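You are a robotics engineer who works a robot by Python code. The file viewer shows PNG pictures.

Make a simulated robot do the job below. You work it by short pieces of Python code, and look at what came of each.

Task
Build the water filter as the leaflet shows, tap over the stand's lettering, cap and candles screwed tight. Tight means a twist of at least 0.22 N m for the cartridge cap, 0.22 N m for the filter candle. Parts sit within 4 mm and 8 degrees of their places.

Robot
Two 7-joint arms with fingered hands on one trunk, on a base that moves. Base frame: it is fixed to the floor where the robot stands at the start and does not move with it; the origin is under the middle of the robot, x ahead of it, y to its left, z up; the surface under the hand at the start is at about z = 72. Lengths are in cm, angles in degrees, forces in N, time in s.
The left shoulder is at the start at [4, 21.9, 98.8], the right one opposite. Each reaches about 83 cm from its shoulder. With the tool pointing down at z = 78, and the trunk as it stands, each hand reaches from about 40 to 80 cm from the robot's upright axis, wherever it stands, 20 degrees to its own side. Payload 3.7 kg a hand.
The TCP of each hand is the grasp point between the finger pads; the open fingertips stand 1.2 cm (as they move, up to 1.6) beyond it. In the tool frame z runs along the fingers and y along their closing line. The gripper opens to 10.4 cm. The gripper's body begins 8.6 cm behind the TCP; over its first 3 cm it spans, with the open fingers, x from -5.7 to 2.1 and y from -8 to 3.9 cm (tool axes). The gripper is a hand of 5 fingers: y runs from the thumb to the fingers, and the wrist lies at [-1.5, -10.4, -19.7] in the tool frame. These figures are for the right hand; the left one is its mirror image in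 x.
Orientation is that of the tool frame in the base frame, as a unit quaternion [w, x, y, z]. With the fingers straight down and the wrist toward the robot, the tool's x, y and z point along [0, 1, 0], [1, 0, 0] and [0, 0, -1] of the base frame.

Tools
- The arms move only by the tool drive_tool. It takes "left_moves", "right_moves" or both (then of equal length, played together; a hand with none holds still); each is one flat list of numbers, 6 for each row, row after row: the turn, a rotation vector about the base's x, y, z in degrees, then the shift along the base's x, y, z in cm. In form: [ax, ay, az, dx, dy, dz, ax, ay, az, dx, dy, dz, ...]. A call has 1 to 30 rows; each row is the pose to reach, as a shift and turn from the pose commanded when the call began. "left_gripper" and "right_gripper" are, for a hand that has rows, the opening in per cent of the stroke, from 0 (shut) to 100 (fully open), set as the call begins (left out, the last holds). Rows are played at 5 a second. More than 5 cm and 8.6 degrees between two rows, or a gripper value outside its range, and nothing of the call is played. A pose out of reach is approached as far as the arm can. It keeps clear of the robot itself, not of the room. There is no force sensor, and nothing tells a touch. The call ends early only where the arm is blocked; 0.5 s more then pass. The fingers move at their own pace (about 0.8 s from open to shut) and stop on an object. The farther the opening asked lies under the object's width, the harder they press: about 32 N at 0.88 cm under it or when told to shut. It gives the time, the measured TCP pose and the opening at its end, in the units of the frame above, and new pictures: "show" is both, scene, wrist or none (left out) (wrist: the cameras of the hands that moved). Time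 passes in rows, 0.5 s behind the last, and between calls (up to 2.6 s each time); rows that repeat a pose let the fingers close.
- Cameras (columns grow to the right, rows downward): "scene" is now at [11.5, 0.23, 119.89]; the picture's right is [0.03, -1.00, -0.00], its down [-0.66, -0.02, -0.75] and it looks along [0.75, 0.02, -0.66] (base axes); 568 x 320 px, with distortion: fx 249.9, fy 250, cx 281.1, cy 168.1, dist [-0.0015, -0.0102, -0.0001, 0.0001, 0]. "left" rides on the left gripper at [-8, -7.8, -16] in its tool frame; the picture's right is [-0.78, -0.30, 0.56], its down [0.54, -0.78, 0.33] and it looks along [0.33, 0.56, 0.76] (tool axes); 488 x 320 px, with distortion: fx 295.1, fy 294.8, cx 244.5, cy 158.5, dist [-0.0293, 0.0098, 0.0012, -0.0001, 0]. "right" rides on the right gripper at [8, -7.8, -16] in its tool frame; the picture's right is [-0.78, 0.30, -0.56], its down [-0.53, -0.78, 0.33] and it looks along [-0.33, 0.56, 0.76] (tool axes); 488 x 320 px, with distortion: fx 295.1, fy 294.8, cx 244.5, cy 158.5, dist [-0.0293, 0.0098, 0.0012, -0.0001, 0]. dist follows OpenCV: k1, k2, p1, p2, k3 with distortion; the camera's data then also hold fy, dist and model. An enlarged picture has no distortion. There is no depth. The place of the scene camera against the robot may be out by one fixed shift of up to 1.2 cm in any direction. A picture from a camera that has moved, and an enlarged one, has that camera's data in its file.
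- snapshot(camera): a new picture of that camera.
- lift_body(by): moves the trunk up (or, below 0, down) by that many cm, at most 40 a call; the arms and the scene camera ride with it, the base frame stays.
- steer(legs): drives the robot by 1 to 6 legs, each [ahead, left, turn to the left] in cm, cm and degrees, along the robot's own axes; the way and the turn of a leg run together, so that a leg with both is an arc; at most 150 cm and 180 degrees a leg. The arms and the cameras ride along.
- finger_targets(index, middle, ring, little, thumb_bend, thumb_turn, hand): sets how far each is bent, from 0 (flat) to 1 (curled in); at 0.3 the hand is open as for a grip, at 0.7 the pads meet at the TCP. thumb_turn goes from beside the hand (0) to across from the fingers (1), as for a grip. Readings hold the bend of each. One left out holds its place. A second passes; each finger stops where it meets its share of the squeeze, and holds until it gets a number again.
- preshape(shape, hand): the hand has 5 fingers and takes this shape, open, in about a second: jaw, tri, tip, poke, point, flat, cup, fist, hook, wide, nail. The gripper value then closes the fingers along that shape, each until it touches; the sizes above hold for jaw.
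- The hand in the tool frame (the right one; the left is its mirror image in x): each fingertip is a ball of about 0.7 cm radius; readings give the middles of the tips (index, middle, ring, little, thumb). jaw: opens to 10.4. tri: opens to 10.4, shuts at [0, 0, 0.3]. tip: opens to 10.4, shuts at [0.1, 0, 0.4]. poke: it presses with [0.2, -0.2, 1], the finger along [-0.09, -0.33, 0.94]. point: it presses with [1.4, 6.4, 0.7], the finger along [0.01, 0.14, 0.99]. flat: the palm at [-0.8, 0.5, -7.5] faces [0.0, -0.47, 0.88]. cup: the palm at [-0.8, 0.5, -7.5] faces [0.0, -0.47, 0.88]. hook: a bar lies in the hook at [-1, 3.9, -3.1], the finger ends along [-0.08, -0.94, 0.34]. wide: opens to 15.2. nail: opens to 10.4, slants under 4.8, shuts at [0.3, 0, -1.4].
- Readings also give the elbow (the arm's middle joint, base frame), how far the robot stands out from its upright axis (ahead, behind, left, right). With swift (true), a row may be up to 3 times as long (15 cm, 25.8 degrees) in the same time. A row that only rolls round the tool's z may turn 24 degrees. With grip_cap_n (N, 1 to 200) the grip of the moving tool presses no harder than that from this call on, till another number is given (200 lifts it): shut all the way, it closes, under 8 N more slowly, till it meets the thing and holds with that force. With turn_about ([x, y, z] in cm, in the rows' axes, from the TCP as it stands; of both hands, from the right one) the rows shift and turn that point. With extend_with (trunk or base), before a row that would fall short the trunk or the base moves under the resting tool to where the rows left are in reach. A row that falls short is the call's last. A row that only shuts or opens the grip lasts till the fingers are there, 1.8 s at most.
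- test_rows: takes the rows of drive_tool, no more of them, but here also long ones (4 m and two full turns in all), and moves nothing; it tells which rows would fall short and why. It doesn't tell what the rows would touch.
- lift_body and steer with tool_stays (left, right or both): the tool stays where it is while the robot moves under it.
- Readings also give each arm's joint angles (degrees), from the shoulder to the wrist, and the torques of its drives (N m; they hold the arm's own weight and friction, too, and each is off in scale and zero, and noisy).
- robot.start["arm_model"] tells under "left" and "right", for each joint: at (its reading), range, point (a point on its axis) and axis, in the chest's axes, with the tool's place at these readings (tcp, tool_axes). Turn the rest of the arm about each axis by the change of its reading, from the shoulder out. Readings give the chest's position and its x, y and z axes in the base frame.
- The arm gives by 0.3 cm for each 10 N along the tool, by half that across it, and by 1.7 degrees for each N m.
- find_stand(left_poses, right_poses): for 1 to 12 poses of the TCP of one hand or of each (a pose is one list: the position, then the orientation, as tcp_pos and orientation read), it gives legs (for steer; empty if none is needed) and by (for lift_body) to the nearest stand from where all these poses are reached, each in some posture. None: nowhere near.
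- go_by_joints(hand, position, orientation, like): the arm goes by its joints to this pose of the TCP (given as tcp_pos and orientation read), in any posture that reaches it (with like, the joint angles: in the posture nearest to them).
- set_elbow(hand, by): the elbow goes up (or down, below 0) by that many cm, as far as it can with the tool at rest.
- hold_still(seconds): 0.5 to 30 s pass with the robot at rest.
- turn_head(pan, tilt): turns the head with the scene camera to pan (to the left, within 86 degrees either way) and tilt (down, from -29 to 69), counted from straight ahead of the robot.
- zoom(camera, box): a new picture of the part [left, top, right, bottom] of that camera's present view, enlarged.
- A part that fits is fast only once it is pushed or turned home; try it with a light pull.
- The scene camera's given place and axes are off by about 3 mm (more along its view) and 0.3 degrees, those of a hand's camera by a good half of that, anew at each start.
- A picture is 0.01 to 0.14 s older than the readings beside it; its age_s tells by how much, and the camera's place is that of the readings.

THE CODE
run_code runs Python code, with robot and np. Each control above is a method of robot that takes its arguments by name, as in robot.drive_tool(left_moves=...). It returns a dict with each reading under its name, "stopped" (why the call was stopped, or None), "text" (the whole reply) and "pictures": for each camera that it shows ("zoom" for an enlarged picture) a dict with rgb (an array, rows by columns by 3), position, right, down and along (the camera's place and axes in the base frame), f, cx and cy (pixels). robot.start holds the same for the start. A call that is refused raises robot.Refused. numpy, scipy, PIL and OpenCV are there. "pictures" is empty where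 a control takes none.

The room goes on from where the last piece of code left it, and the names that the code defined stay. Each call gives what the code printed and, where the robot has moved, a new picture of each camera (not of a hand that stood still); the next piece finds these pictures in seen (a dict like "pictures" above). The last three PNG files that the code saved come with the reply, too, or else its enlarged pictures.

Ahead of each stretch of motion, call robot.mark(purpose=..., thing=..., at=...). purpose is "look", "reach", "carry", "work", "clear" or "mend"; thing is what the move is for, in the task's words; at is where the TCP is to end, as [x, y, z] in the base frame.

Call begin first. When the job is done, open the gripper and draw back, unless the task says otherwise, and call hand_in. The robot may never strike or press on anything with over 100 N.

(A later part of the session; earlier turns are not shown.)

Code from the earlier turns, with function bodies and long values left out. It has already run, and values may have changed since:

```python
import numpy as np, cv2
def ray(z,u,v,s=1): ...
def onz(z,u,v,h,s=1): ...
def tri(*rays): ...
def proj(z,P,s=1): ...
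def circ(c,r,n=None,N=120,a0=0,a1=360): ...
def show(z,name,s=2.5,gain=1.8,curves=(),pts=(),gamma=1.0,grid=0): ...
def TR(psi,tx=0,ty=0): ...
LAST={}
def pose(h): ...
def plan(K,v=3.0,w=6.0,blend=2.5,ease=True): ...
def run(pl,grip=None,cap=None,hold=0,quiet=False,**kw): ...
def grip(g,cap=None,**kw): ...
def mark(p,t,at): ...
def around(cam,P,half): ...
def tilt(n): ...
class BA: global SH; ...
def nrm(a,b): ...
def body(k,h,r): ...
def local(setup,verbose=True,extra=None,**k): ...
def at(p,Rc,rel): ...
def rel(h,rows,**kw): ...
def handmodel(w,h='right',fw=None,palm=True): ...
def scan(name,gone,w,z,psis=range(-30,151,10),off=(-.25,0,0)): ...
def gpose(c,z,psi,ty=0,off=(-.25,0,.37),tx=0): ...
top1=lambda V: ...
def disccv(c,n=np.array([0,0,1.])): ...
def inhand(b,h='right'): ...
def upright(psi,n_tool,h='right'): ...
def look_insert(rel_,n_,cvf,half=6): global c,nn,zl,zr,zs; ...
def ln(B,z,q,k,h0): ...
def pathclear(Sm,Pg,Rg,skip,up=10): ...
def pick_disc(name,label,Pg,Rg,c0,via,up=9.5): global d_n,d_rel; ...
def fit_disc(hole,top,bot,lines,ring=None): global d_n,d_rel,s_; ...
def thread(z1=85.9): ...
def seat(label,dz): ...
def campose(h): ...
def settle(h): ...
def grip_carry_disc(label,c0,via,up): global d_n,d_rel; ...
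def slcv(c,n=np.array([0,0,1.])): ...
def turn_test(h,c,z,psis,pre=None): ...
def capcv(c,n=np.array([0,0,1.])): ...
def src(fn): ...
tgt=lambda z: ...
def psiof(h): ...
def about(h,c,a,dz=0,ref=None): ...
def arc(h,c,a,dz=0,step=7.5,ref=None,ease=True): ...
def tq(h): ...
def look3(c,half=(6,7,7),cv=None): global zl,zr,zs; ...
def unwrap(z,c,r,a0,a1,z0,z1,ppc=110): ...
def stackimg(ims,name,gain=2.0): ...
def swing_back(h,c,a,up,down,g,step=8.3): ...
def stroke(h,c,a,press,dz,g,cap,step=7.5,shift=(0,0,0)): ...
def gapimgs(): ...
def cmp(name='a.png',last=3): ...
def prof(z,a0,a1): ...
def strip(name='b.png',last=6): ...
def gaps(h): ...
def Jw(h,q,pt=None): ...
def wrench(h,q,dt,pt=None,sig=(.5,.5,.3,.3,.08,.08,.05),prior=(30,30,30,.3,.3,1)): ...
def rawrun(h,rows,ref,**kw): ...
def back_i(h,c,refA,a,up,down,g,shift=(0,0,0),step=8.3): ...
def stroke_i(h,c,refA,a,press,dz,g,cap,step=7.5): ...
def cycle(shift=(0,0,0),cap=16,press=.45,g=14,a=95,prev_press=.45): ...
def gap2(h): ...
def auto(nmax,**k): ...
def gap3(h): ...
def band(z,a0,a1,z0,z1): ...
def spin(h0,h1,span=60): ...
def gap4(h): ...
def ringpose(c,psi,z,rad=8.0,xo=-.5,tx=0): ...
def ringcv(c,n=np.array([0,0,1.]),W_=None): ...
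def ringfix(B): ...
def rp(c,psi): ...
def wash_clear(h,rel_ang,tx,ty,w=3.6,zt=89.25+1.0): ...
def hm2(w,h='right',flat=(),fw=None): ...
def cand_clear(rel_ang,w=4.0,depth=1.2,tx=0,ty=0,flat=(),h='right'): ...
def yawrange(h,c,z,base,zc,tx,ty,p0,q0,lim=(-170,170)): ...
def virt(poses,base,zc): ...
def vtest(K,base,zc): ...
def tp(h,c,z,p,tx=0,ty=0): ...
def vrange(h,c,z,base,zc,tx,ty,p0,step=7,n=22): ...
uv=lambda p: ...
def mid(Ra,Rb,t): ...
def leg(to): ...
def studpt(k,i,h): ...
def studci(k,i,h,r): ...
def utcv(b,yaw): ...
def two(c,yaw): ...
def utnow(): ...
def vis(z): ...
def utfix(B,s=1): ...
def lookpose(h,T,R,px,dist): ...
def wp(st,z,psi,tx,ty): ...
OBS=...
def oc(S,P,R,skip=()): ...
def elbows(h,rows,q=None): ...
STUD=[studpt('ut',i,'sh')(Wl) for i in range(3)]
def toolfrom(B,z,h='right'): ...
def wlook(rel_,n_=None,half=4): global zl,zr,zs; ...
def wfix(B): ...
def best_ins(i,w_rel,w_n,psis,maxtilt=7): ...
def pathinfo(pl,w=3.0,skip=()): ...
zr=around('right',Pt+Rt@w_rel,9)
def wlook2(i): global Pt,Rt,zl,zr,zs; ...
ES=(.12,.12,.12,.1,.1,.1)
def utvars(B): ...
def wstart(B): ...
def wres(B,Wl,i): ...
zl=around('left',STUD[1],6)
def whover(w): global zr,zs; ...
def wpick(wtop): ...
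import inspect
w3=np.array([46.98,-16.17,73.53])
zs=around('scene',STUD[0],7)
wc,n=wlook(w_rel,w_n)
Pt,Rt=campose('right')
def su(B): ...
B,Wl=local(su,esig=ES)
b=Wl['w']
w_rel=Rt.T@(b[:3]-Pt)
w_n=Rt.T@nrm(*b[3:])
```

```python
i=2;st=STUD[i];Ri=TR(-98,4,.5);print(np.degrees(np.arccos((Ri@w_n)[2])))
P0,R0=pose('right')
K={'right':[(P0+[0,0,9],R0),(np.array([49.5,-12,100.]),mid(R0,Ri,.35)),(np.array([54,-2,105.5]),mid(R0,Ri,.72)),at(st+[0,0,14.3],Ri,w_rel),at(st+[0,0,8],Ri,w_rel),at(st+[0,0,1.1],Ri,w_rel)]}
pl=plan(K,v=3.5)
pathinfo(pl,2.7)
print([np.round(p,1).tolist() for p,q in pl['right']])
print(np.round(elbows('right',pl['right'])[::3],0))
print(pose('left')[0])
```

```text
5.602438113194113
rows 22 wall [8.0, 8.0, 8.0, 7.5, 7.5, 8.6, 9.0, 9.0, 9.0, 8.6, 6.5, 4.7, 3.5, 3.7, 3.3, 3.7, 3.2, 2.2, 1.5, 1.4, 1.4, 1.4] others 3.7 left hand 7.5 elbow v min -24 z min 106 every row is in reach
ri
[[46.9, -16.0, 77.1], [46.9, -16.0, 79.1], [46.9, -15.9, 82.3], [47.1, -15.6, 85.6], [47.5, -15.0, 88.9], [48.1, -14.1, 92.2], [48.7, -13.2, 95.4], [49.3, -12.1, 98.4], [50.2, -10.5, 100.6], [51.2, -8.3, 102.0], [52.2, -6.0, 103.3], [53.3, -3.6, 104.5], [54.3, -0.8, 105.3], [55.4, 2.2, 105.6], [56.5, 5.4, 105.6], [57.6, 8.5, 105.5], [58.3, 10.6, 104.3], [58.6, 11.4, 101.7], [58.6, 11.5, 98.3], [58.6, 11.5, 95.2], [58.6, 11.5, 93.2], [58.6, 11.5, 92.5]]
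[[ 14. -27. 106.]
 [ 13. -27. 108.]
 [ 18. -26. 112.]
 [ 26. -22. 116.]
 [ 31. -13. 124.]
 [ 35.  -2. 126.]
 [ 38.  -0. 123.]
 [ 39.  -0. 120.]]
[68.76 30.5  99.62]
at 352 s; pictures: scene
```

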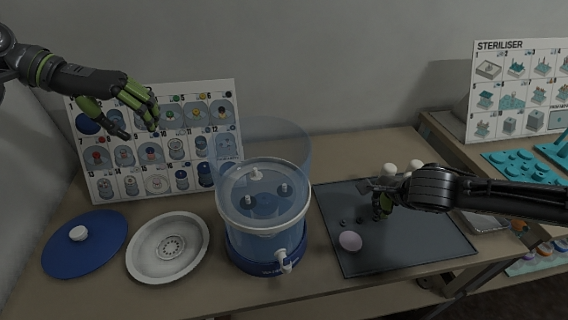

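```python
S=handmodel(2.7);print(len(S));print(np.round(S[45:],1))
Pl,Rl=pose('left');print('left cam',Pl+Rl@[-8,-7.8,-16],'left wrist',Pl+Rl@[1.5,-10.4,-19.7],'elbow',LAST['left_elbow'])
p,q=pl['right'][-1];print('right cam',p+q@[8,-7.8,-16],'wrist',p+q@[-1.5,-10.4,-19.7])
p,q=pl['right'][-6];print('right cam',p+q@[8,-7.8,-16],'wrist',p+q@[-1.5,-10.4,-19.7])
```

```text
89
[[  0.   -2.8  -1.9   1. ]
 [  0.   -2.5  -0.8   0.9]
 [  0.   -2.1   0.3   0.9]
 [  0.5   2.   -8.8   1.6]
 [  0.4   0.8  -9.5   1.7]
 [  0.3  -0.5 -10.2   1.8]
 [  0.2  -1.8 -10.9   2. ]
 [  0.1  -3.  -11.6   2.1]
 [ -1.8   2.   -8.8   1.6]
 [ -1.8   0.8  -9.5   1.7]
 [ -1.8  -0.5 -10.2   1.8]
 [ -1.8  -1.8 -10.9   2. ]
 [ -1.7  -3.  -11.6   2.1]
 [ -3.8   1.4  -9.4   1.6]
 [ -3.7   0.3 -10.    1.7]
 [ -3.6  -0.8 -10.5   1.8]
 [ -3.5  -1.9 -11.    2. ]
 [ -3.3  -3.  -11.6   2.1]
 [ -1.5  -3.9 -15.5   1. ]
 [ -0.2  -4.2 -15.2   1. ]
 [  0.8  -5.  -14.7   1. ]
 [  1.1  -6.  -13.9   1. ]
 [  0.8  -7.  -13.1   1. ]
 [ -0.2  -7.8 -12.5   1. ]
 [ -1.5  -8.1 -12.3   1. ]
 [ -2.8  -7.8 -12.5   1. ]
 [ -3.8  -7.  -13.1   1. ]
 [ -4.1  -6.  -13.9   1. ]
 [ -3.8  -5.  -14.7   1. ]
 [ -2.8  -4.2 -15.2   1. ]
 [ -1.5  -4.8 -17.    1. ]
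 [ -0.1  -5.1 -16.8   1. ]
 [  0.9  -6.  -16.2   1. ]
 [  1.3  -7.1 -15.3   1. ]
 [  0.9  -8.2 -14.5   1. ]
 [ -0.1  -9.  -13.9   1. ]
 [ -1.5  -9.3 -13.6   1. ]
 [ -2.9  -9.  -13.9   1. ]
 [ -3.9  -8.2 -14.5   1. ]
 [ -4.3  -7.1 -15.3   1. ]
 [ -3.9  -6.  -16.2   1. ]
 [ -2.9  -5.1 -16.8   1. ]
 [ -1.5 -10.4 -19.7   5. ]
 [  8.4  -8.5 -17.    2.2]]
left cam [ 65.41  45.21 111.99] left wrist [ 75.6   45.6  114.58] elbow [51.32, 56.81, 102.02]
right cam [ 67.29  16.97 109.04] wrist [ 58.18  20.61 112.82]
right cam [ 66.87  16.3  120.82] wrist [ 57.68  19.76 124.6 ]
at 352 s; pictures: none, as the robot has not moved
```

```python
r=run(pl)
wlook2(2)
```

```text
t 356.9 stopped None base [12.31, 26.43, -14.2] chest [12.77, 26.63, 106.57]
  right [58.75 11.6  92.54] z [ 0.02  0.07 -1.  ] psi -97.9 w 2.47 bend [0.61, 0.6, 0.65, 0.65, 0.6, 1.0] q [117.7, -0.9, -117.2, 76.8, 107.8, -101.5, 150.5]
washer [58.45 11.7  92.63] stud [58.36 11.57 91.44]
at 357 s; pictures: scene, right, a.png, b.png, c.png
```

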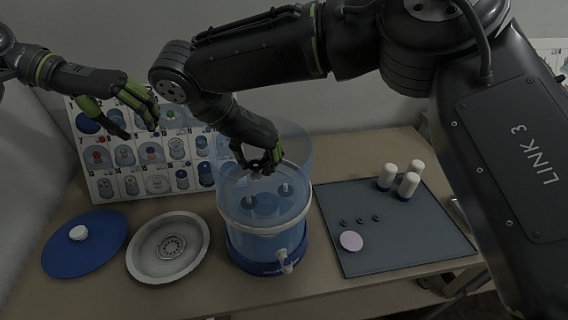

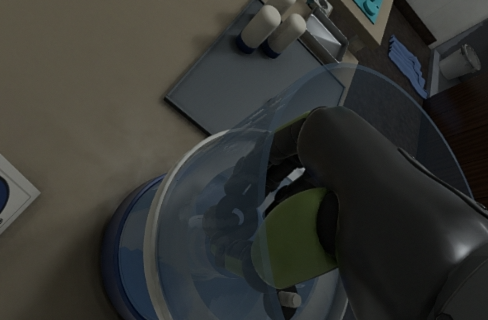

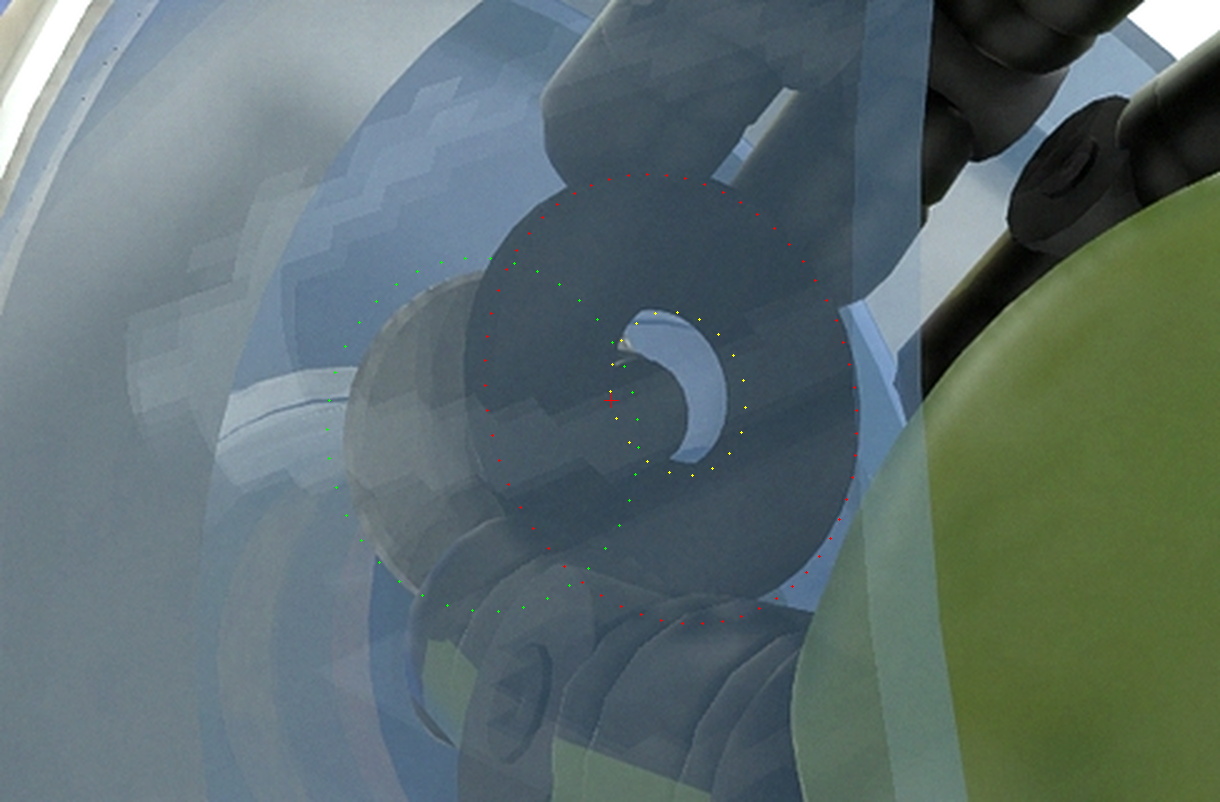

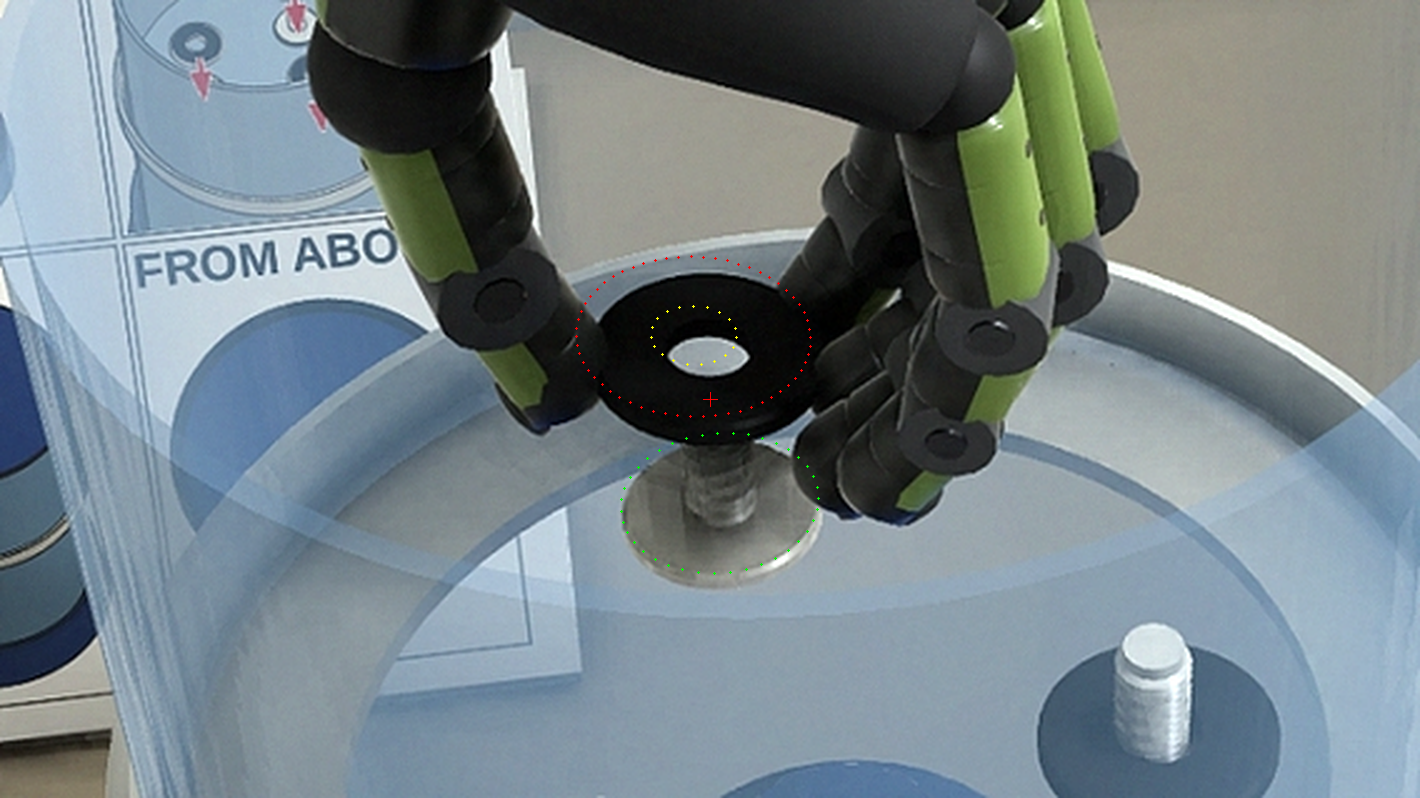

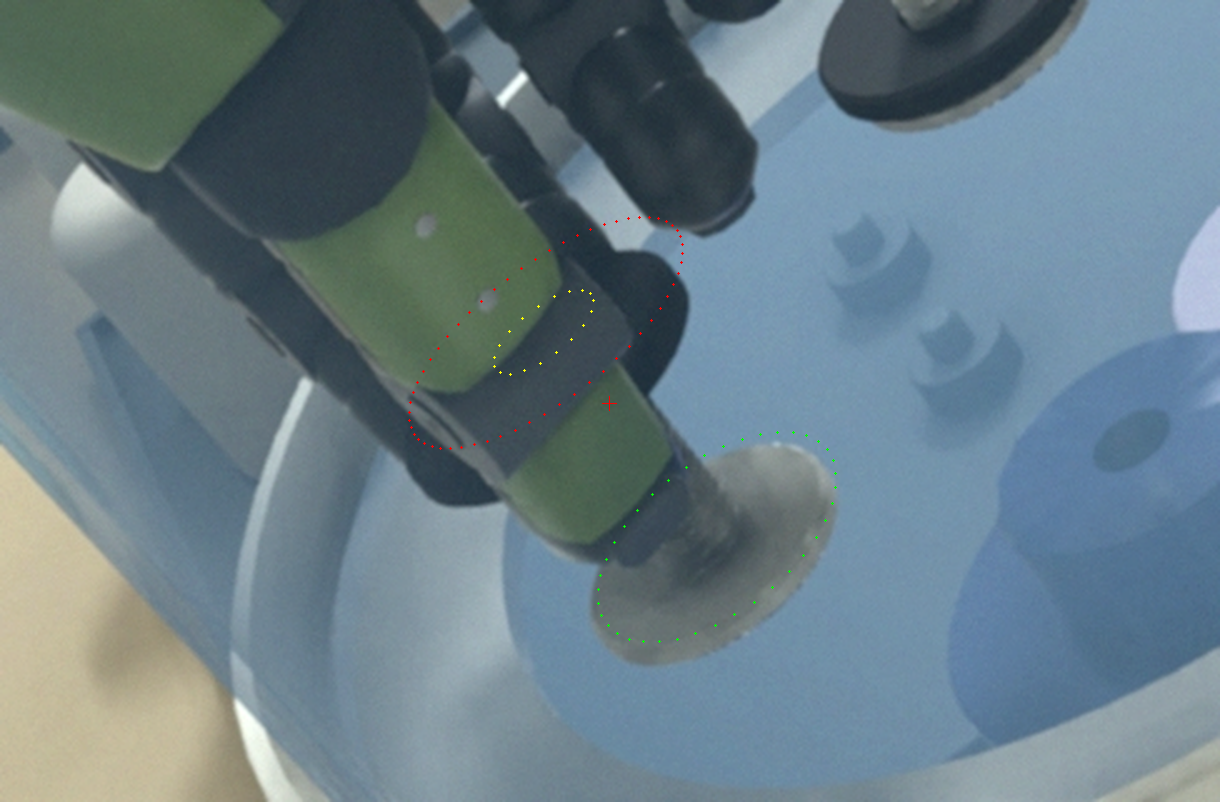

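```python
def su(B):
    wstart(B)
    B.ci(zr,[(859,410),(853,355),(840,310),(745,195),(715,180),(845,500),(810,562),(770,594)],body('w',0,'wr'),name='r top')
    B.ci(zr,[(465,370),(473,305),(497,243),(540,200)],body('w','wt','wr'),name='r low')
    B.ci(zr,[(618,345),(630,320),(648,309),(672,459),(692,463)],body('w',0,'hr'),name='rh')
    B.ci(zr,[(727,400),(716,355),(688,320),(718,442)],body('w','wt','hr'),name='rh low')
    B.ci(zr,[(343,440),(357,367),(400,305),(470,271),(355,515),(385,568),(412,592)],studci('ut',2,'fl','fr'),name='r fl')
    B.ci(zr,[(688,410),(676,375),(650,356),(680,448)],studci('ut',2,'sh','tr'),name='r tip',sig=1.5)
    B.ci(zl,[(640,251),(670,262)],body('w',0,'wr'),name='l top')
    B.ci(zl,[(689,305),(678,345),(655,385),(440,503),(480,505)],body('w','wt','wr'),name='l low')
    B.ci(zl,[(610,650),(650,665),(720,646),(790,594),(828,535)],studci('ut',2,'fl','fr'),name='l fl')
    B.ci(zl,[(715,460),(770,444),(810,452),(592,595)],studci('ut',2,'fh','fr'),name='l fh')
    B.pt(zs,(1153,647),studpt('ut',1,'sh'))
    B.ci(zs,[(612,307),(650,282),(705,272),(760,281)],body('w',0,'wr'),name='s top')
    B.ci(zs,[(603,395),(635,426),(670,440),(780,428),(805,408)],body('w','wt','wr'),name='s low')
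    B.ci(zs,[(672,350),(690,339),(708,336),(730,340),(745,351)],body('w','wt','hr'),name='sh low')
    B.ci(zs,[(675,365),(692,374),(710,376),(730,372),(744,364)],body('w',0,'hr'),name='sh')
    B.ci(zs,[(623,528),(645,565),(680,583),(720,588),(775,574),(810,545)],studci('ut',2,'fl','fr'),name='s fl')
    B.ci(zs,[(628,487),(655,456),(775,452)],studci('ut',2,'fh','fr'),name='s fh')
B,Wl=local(su,esig=ES)
d=wres(B,Wl,2)
```

```text
cost 24.8 n 114
  w [58.5  11.56 92.42 -0.85 -4.99] +- [0.07 0.08 0.08 0.35 0.46]
  wr [1.58] +- [0.01]
  hr [0.57] +- [0.01]
  wt [-0.27] +- [0.02]
  ut [54.02 11.67 88.99] +- [0.07 0.08 0.08]
  utyaw [119.41] +- [0.22]
  sr [4.31] +- [0.01]
  sh [2.55] +- [0.01]
  fh [0.55] +- [0.01]
  fr [1.4] +- [0.01]
  fl [0.4] +- [0.02]
  tr [0.43] +- [0.02]
  worst [('scene', 's fh', 1.3), ('right', 'r low', 0.9), ('right', 'rh low', 0.7), ('left', 'l top', 0.7), ('right', 'r top', 0.6)]
stud - washer [-0.18  0.04 -0.68]
at 357 s; pictures: none, as the robot has not moved
```

```python
dx,dy=d[0],d[1]
r=rel('right',[[dx*.8,dy*.8,-.15],[dx,dy,-.35],[dx,dy,-.65],[dx,dy,-.95],[dx,dy,-1.25],[dx,dy,-1.5],[dx,dy,-1.6]])
wlook2(2)
```

```text
t 358.6 stopped None base [12.31, 26.43, -14.2] chest [12.77, 26.63, 106.57]
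  right [58.47 11.53 91.03] z [ 0.02  0.07 -1.  ] psi -97.9 w 2.46 bend [0.61, 0.6, 0.65, 0.65, 0.6, 1.0] q [116.3, -0.7, -117.7, 78.1, 106.9, -100.3, 151.9]
  tq [15.07, 1.43, 4.32, -3.02, -0.29, -0.6, -0.04] tips [[0.62, 1.94, 0.41], [-1.08, 2.0, 0.4], [-2.75, 1.31, 0.02], [-4.32, 1.58, -1.2], [0.11, -1.96, 0.26]]
washer [58.31 11.71 91.04] stud [58.36 11.57 91.44]
at 359 s; pictures: scene, right, a.png, b.png, c.png
```

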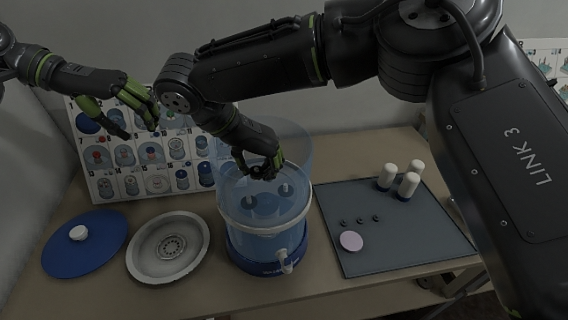

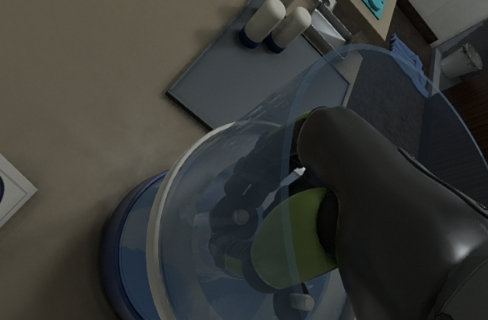

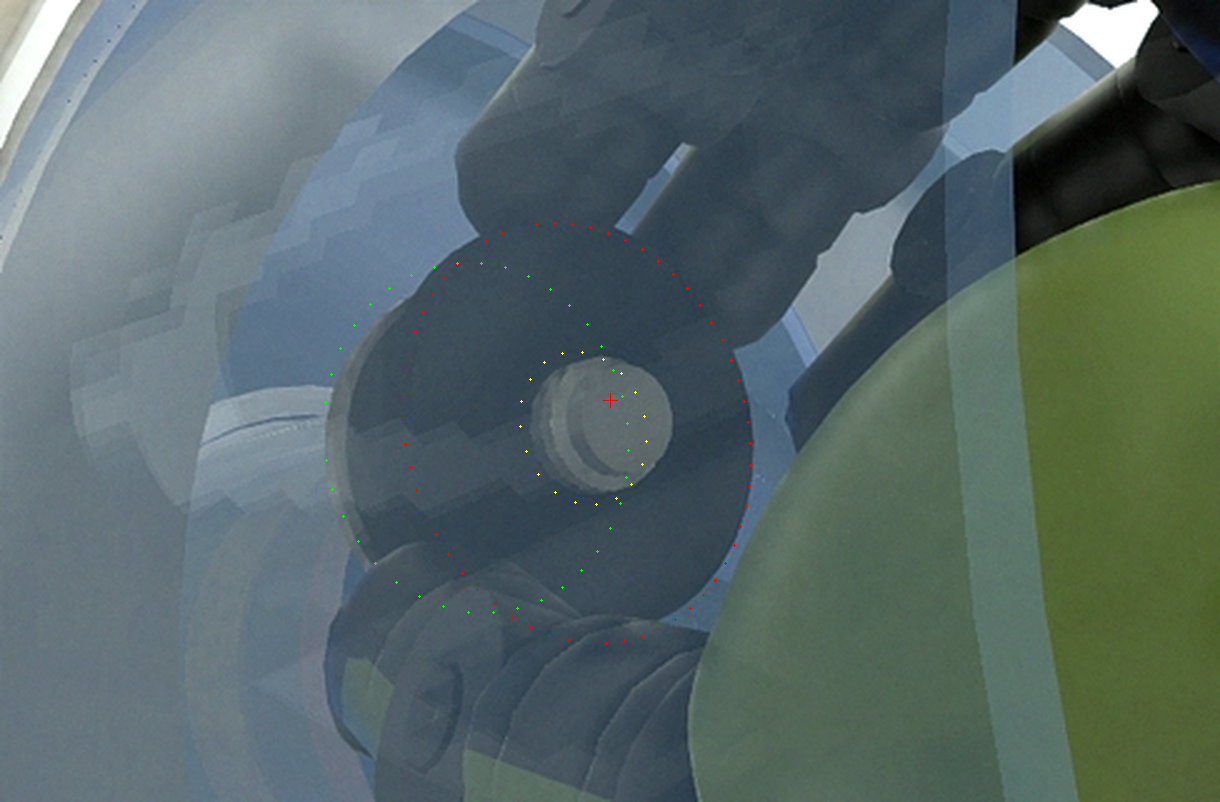

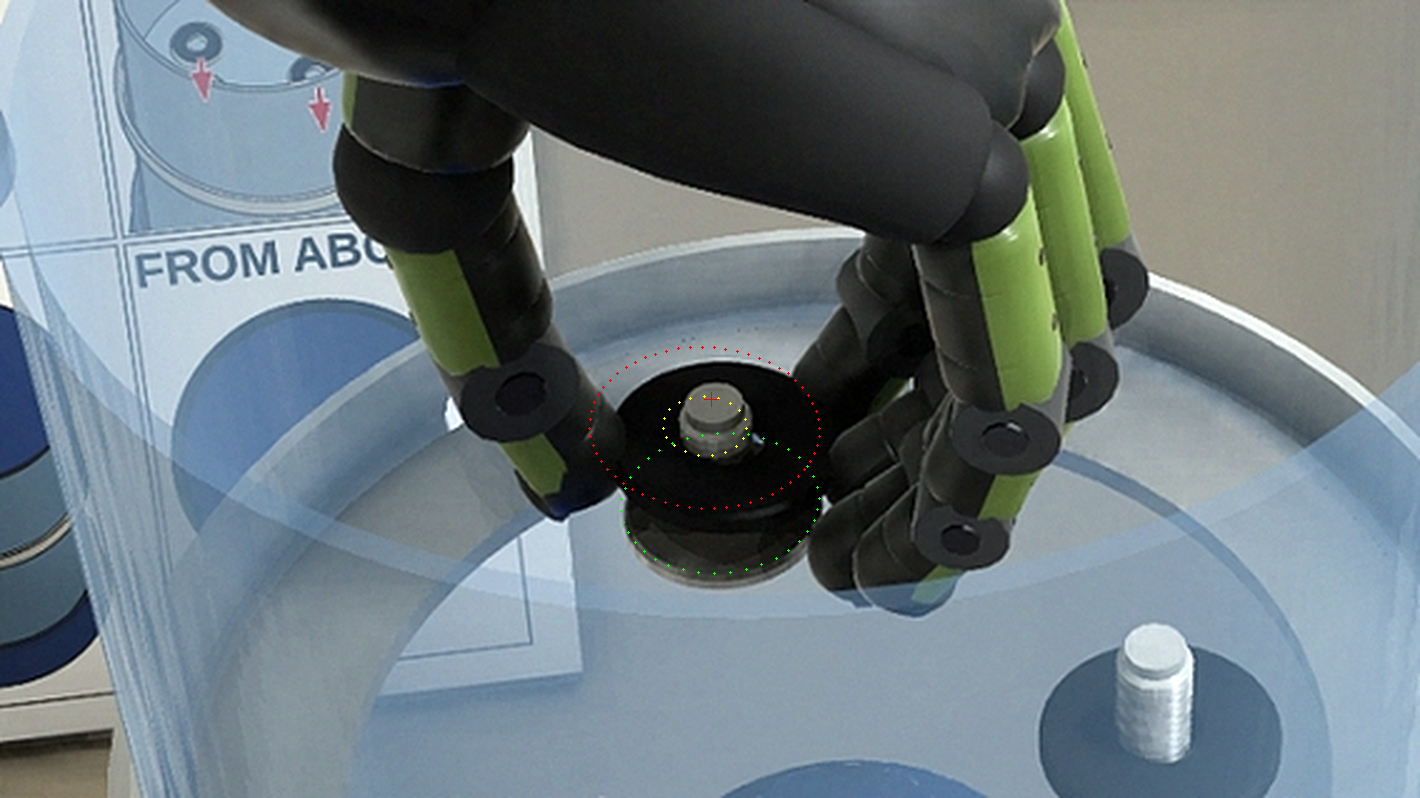

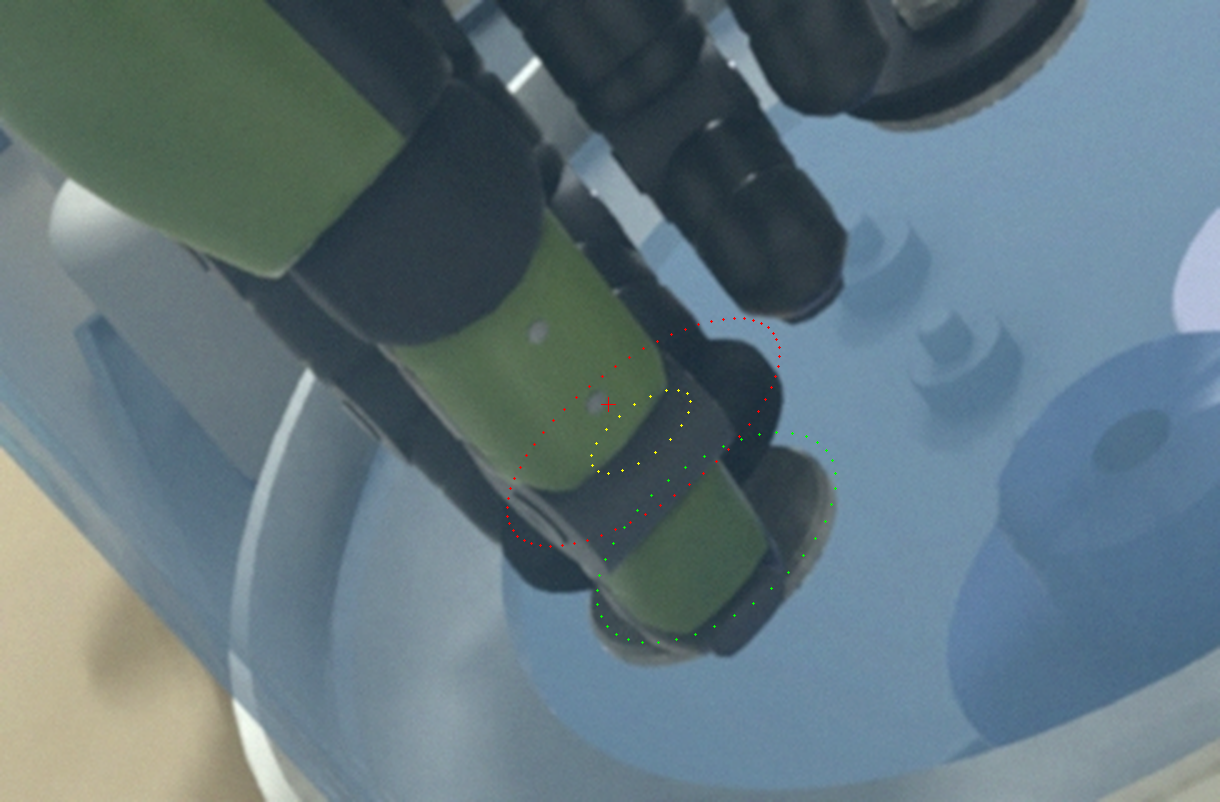

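```python
mark('clear','washer',[58.5,11.5,105])
r=grip({'right':35})
zs=around('scene',STUD[2],7);show(zs,'a.png')
KS=[np.array([54.9,-24.9,81.4]),np.array([49.75,-27.75,81.4]),np.array([53.05,-32.6,81.4])]
zk=around('scene',np.array([52.5,-28.4,77.5]),8)
cv=[]
for k in KS: cv+=[circ(k,1.95),circ(k*[1,1,0]+[0,0,72.6],1.95)]
show(zk,'b.png',curves=cv,gain=2)
zk2=around('right',np.array([52.5,-28.4,77.5]),8);show(zk2,'c.png',curves=cv,gain=2)
```

```text
t 359.9 stopped None base [12.31, 26.43, -14.2] chest [12.77, 26.63, 106.57]
  right [58.48 11.54 91.06] z [ 0.02  0.07 -1.  ] psi -97.9 w 3.53 bend [0.56, 0.56, 0.56, 0.56, 0.56, 1.0] q [116.3, -0.7, -117.7, 78.1, 106.9, -100.3, 151.9]
at 360 s; pictures: scene, right, a.png, b.png, c.png
```

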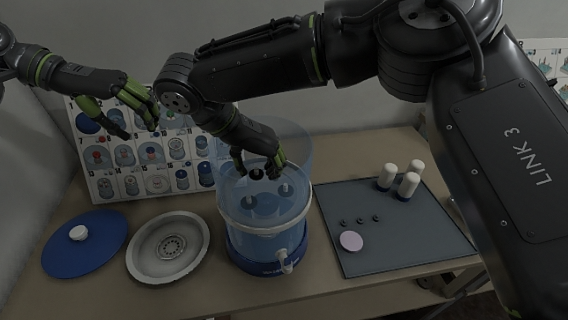

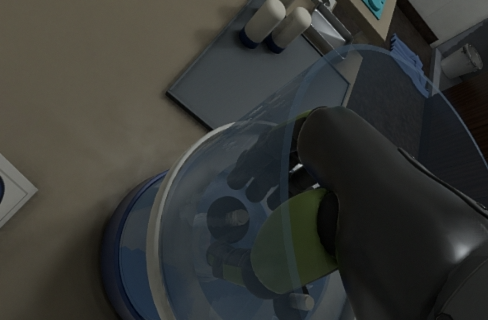

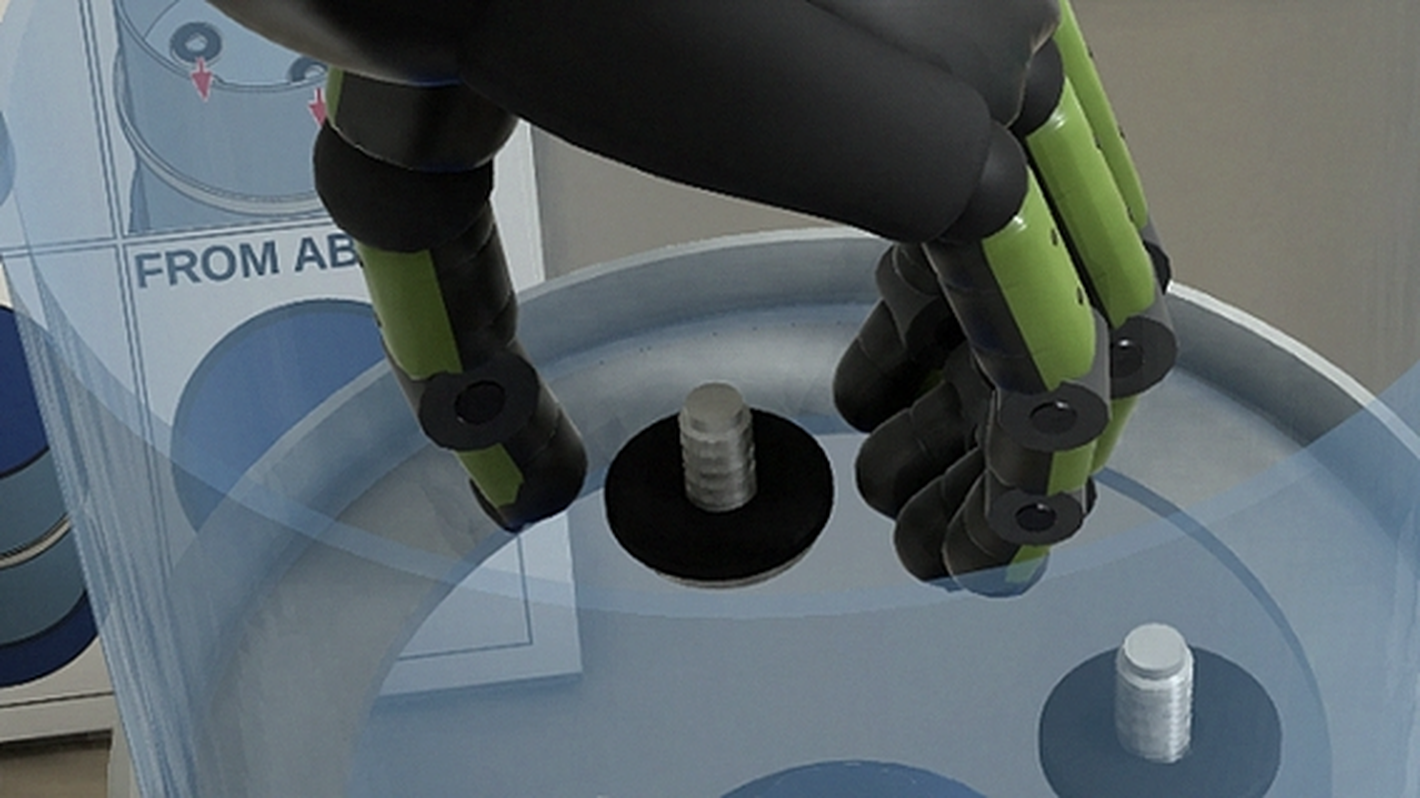

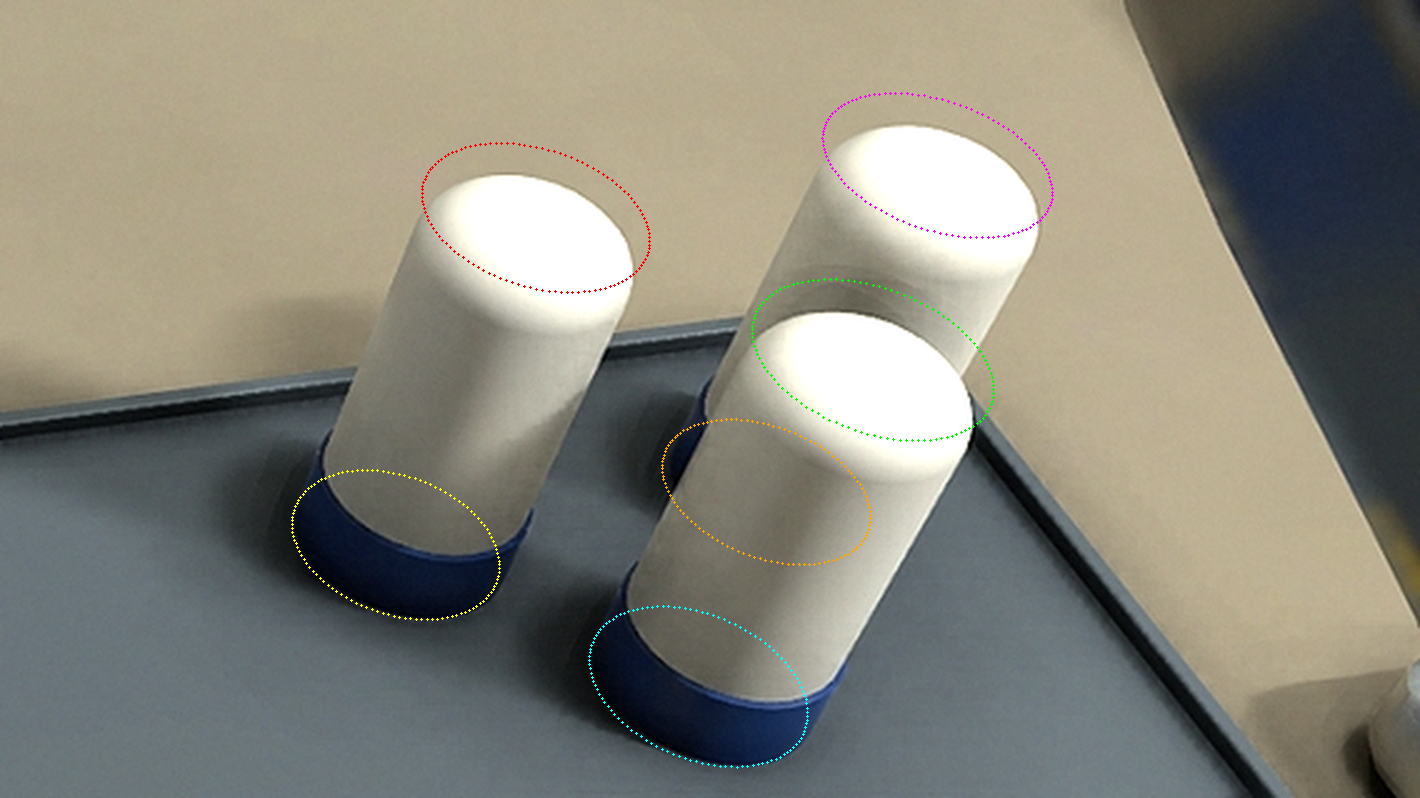

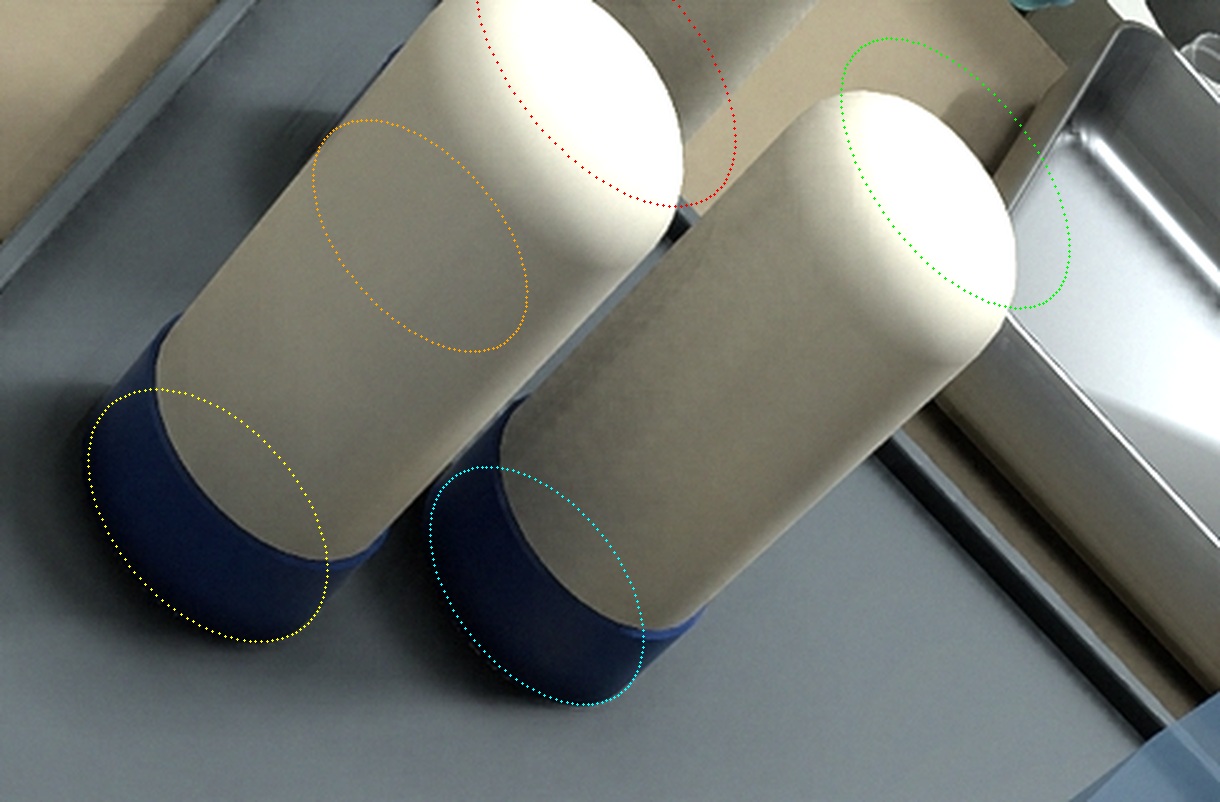

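```python
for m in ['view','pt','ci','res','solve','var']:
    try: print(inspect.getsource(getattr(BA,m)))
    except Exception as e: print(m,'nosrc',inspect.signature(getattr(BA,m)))
print(B.O[0]); print(B.V[0].keys() if isinstance(B.V,list) else B.V.keys())
print(zk.keys())
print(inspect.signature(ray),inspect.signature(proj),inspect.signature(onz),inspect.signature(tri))
import dis
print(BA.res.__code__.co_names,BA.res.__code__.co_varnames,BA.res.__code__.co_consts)
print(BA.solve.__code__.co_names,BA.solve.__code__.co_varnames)
```

```text
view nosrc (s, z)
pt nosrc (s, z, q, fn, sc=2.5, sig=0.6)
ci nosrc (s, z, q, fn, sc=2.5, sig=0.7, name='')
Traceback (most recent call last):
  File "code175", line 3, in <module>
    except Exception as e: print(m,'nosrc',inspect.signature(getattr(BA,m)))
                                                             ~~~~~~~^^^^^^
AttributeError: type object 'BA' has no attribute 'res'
at 360 s; pictures: none, as the robot has not moved
```

```python
print(B.O[0]); print(B.O[-1]);print(type(B.V),B.V if not isinstance(B.V,dict) else B.V.keys())
print(zk.keys())
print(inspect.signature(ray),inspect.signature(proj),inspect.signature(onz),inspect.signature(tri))
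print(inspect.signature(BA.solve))
import dis
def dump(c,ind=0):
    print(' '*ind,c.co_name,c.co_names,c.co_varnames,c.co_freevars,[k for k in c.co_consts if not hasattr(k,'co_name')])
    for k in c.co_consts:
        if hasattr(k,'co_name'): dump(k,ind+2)
dump(BA.solve.__code__);dump(BA.ci.__code__);dump(BA.view.__code__)
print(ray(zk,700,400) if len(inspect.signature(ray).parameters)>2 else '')
```

```text
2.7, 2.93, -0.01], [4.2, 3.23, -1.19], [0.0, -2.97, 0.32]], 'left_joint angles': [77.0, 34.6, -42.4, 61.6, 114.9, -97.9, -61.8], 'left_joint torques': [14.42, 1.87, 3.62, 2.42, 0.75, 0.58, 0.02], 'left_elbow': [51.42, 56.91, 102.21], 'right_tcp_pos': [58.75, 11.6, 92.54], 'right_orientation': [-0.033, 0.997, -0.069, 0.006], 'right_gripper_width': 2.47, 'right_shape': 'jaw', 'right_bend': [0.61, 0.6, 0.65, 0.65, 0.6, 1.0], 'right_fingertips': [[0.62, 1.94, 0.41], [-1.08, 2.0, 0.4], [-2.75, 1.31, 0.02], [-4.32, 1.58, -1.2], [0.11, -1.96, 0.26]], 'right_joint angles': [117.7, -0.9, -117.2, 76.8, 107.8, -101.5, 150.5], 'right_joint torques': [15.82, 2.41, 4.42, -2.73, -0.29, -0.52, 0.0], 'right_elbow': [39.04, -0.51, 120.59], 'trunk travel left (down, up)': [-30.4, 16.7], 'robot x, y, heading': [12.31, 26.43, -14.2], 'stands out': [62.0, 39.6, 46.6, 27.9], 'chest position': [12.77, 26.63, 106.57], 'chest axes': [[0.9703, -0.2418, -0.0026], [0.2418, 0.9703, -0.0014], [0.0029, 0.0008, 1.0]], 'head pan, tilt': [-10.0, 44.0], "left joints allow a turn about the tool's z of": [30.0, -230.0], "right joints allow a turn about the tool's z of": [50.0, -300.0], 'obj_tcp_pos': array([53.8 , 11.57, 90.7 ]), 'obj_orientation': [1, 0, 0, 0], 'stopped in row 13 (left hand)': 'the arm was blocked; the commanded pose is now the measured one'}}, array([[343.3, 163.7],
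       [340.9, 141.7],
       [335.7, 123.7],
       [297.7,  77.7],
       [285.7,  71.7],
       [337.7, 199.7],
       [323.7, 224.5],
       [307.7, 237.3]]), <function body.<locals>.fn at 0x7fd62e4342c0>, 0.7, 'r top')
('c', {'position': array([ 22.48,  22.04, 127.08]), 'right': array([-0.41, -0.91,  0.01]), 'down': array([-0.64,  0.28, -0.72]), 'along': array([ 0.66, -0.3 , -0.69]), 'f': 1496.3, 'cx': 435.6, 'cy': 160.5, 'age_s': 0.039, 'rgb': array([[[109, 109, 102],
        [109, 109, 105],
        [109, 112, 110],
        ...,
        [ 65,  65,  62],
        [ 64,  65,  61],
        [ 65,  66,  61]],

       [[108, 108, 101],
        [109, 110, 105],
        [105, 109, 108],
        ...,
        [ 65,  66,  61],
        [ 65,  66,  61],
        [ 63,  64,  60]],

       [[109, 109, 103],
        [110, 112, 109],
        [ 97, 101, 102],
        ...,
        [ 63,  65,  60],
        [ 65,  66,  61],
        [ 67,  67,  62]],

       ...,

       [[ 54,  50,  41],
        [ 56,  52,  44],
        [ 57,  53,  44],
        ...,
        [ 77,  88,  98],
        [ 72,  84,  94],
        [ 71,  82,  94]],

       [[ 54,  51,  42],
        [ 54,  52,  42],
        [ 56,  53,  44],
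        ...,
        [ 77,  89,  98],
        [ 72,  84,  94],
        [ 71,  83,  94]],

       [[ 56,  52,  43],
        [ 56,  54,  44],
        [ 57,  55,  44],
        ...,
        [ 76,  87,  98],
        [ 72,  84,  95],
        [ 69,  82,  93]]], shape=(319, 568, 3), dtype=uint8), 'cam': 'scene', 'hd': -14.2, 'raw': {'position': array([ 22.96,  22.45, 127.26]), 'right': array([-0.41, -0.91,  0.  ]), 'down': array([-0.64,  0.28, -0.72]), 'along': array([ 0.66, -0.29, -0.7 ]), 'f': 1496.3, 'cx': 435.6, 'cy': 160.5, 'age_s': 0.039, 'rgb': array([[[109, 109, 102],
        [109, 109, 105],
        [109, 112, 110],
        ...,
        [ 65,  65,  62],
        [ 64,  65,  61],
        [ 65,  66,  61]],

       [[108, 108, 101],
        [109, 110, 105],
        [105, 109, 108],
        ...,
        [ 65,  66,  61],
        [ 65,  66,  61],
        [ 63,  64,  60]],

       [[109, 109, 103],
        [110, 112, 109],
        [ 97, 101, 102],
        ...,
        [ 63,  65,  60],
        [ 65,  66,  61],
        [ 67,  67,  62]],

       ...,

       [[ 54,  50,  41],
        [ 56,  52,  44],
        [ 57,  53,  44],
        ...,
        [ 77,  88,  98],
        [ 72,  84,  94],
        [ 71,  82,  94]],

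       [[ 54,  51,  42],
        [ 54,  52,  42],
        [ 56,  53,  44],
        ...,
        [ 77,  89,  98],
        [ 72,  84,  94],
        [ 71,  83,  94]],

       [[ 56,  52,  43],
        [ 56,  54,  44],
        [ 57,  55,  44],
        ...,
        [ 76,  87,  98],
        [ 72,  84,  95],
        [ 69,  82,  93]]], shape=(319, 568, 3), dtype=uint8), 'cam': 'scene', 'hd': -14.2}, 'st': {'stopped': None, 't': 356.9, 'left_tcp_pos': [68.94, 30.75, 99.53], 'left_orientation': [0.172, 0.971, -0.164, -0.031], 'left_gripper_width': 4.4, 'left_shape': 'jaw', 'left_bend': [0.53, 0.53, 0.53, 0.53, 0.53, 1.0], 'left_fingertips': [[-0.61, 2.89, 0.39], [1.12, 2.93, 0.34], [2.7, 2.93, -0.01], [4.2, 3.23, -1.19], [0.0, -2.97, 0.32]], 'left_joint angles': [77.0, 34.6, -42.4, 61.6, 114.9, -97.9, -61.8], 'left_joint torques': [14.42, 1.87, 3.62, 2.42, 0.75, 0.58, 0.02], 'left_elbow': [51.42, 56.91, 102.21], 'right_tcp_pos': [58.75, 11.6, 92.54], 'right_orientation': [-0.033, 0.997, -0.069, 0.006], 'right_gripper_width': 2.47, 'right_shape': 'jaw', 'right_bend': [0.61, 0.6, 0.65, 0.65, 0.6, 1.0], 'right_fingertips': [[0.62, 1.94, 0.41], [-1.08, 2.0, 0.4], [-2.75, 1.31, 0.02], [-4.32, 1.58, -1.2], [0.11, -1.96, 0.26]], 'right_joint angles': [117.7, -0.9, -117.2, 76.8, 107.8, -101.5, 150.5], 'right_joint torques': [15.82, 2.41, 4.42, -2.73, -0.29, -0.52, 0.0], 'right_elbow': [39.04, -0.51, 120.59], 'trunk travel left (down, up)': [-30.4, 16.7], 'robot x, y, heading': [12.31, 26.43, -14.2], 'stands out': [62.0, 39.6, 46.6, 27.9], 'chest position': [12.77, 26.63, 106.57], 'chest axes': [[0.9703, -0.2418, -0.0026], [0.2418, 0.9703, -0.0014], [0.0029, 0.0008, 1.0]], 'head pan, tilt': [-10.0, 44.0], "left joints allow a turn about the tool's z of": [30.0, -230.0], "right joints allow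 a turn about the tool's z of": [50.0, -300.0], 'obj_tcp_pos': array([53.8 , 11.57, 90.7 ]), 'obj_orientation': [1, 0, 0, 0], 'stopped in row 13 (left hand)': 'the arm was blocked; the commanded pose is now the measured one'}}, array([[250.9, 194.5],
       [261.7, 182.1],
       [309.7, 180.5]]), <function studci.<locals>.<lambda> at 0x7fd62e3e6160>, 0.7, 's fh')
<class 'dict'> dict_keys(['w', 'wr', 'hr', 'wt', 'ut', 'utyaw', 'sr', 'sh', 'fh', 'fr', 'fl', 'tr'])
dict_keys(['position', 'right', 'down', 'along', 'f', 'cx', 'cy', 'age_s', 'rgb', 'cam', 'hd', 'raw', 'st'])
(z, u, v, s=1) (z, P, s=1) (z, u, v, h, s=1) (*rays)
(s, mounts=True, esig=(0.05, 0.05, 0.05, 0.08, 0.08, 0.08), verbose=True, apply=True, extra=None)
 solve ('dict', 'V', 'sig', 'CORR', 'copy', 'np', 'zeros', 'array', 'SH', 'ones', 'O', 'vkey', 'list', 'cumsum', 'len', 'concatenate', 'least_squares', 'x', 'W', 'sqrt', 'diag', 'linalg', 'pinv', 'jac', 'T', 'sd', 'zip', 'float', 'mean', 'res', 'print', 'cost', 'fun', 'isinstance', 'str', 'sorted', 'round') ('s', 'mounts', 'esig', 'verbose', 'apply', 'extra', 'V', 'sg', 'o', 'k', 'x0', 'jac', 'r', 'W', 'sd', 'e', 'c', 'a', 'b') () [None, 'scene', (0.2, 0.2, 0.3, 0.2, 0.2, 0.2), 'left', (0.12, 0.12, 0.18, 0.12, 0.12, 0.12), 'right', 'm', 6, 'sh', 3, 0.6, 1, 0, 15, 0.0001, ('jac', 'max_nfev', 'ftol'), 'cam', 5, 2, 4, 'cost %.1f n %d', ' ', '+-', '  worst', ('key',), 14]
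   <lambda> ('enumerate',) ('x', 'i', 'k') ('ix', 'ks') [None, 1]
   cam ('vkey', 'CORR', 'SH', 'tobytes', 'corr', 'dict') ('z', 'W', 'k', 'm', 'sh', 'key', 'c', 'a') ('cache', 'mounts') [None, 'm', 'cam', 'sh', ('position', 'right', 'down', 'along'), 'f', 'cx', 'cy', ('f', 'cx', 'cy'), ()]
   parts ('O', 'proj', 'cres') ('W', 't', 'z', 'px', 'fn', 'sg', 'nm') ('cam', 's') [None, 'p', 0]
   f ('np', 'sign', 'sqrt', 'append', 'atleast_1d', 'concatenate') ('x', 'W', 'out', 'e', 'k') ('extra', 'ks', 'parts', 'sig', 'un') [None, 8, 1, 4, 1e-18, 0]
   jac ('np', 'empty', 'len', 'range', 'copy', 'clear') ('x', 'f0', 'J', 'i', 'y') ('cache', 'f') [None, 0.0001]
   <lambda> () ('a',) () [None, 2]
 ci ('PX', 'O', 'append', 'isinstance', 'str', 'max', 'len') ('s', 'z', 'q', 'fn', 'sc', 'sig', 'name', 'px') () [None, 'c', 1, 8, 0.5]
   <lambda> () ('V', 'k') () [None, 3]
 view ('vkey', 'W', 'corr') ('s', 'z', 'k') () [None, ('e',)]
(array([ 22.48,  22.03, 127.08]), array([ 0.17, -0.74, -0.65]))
at 360 s; pictures: none, as the robot has not moved
```

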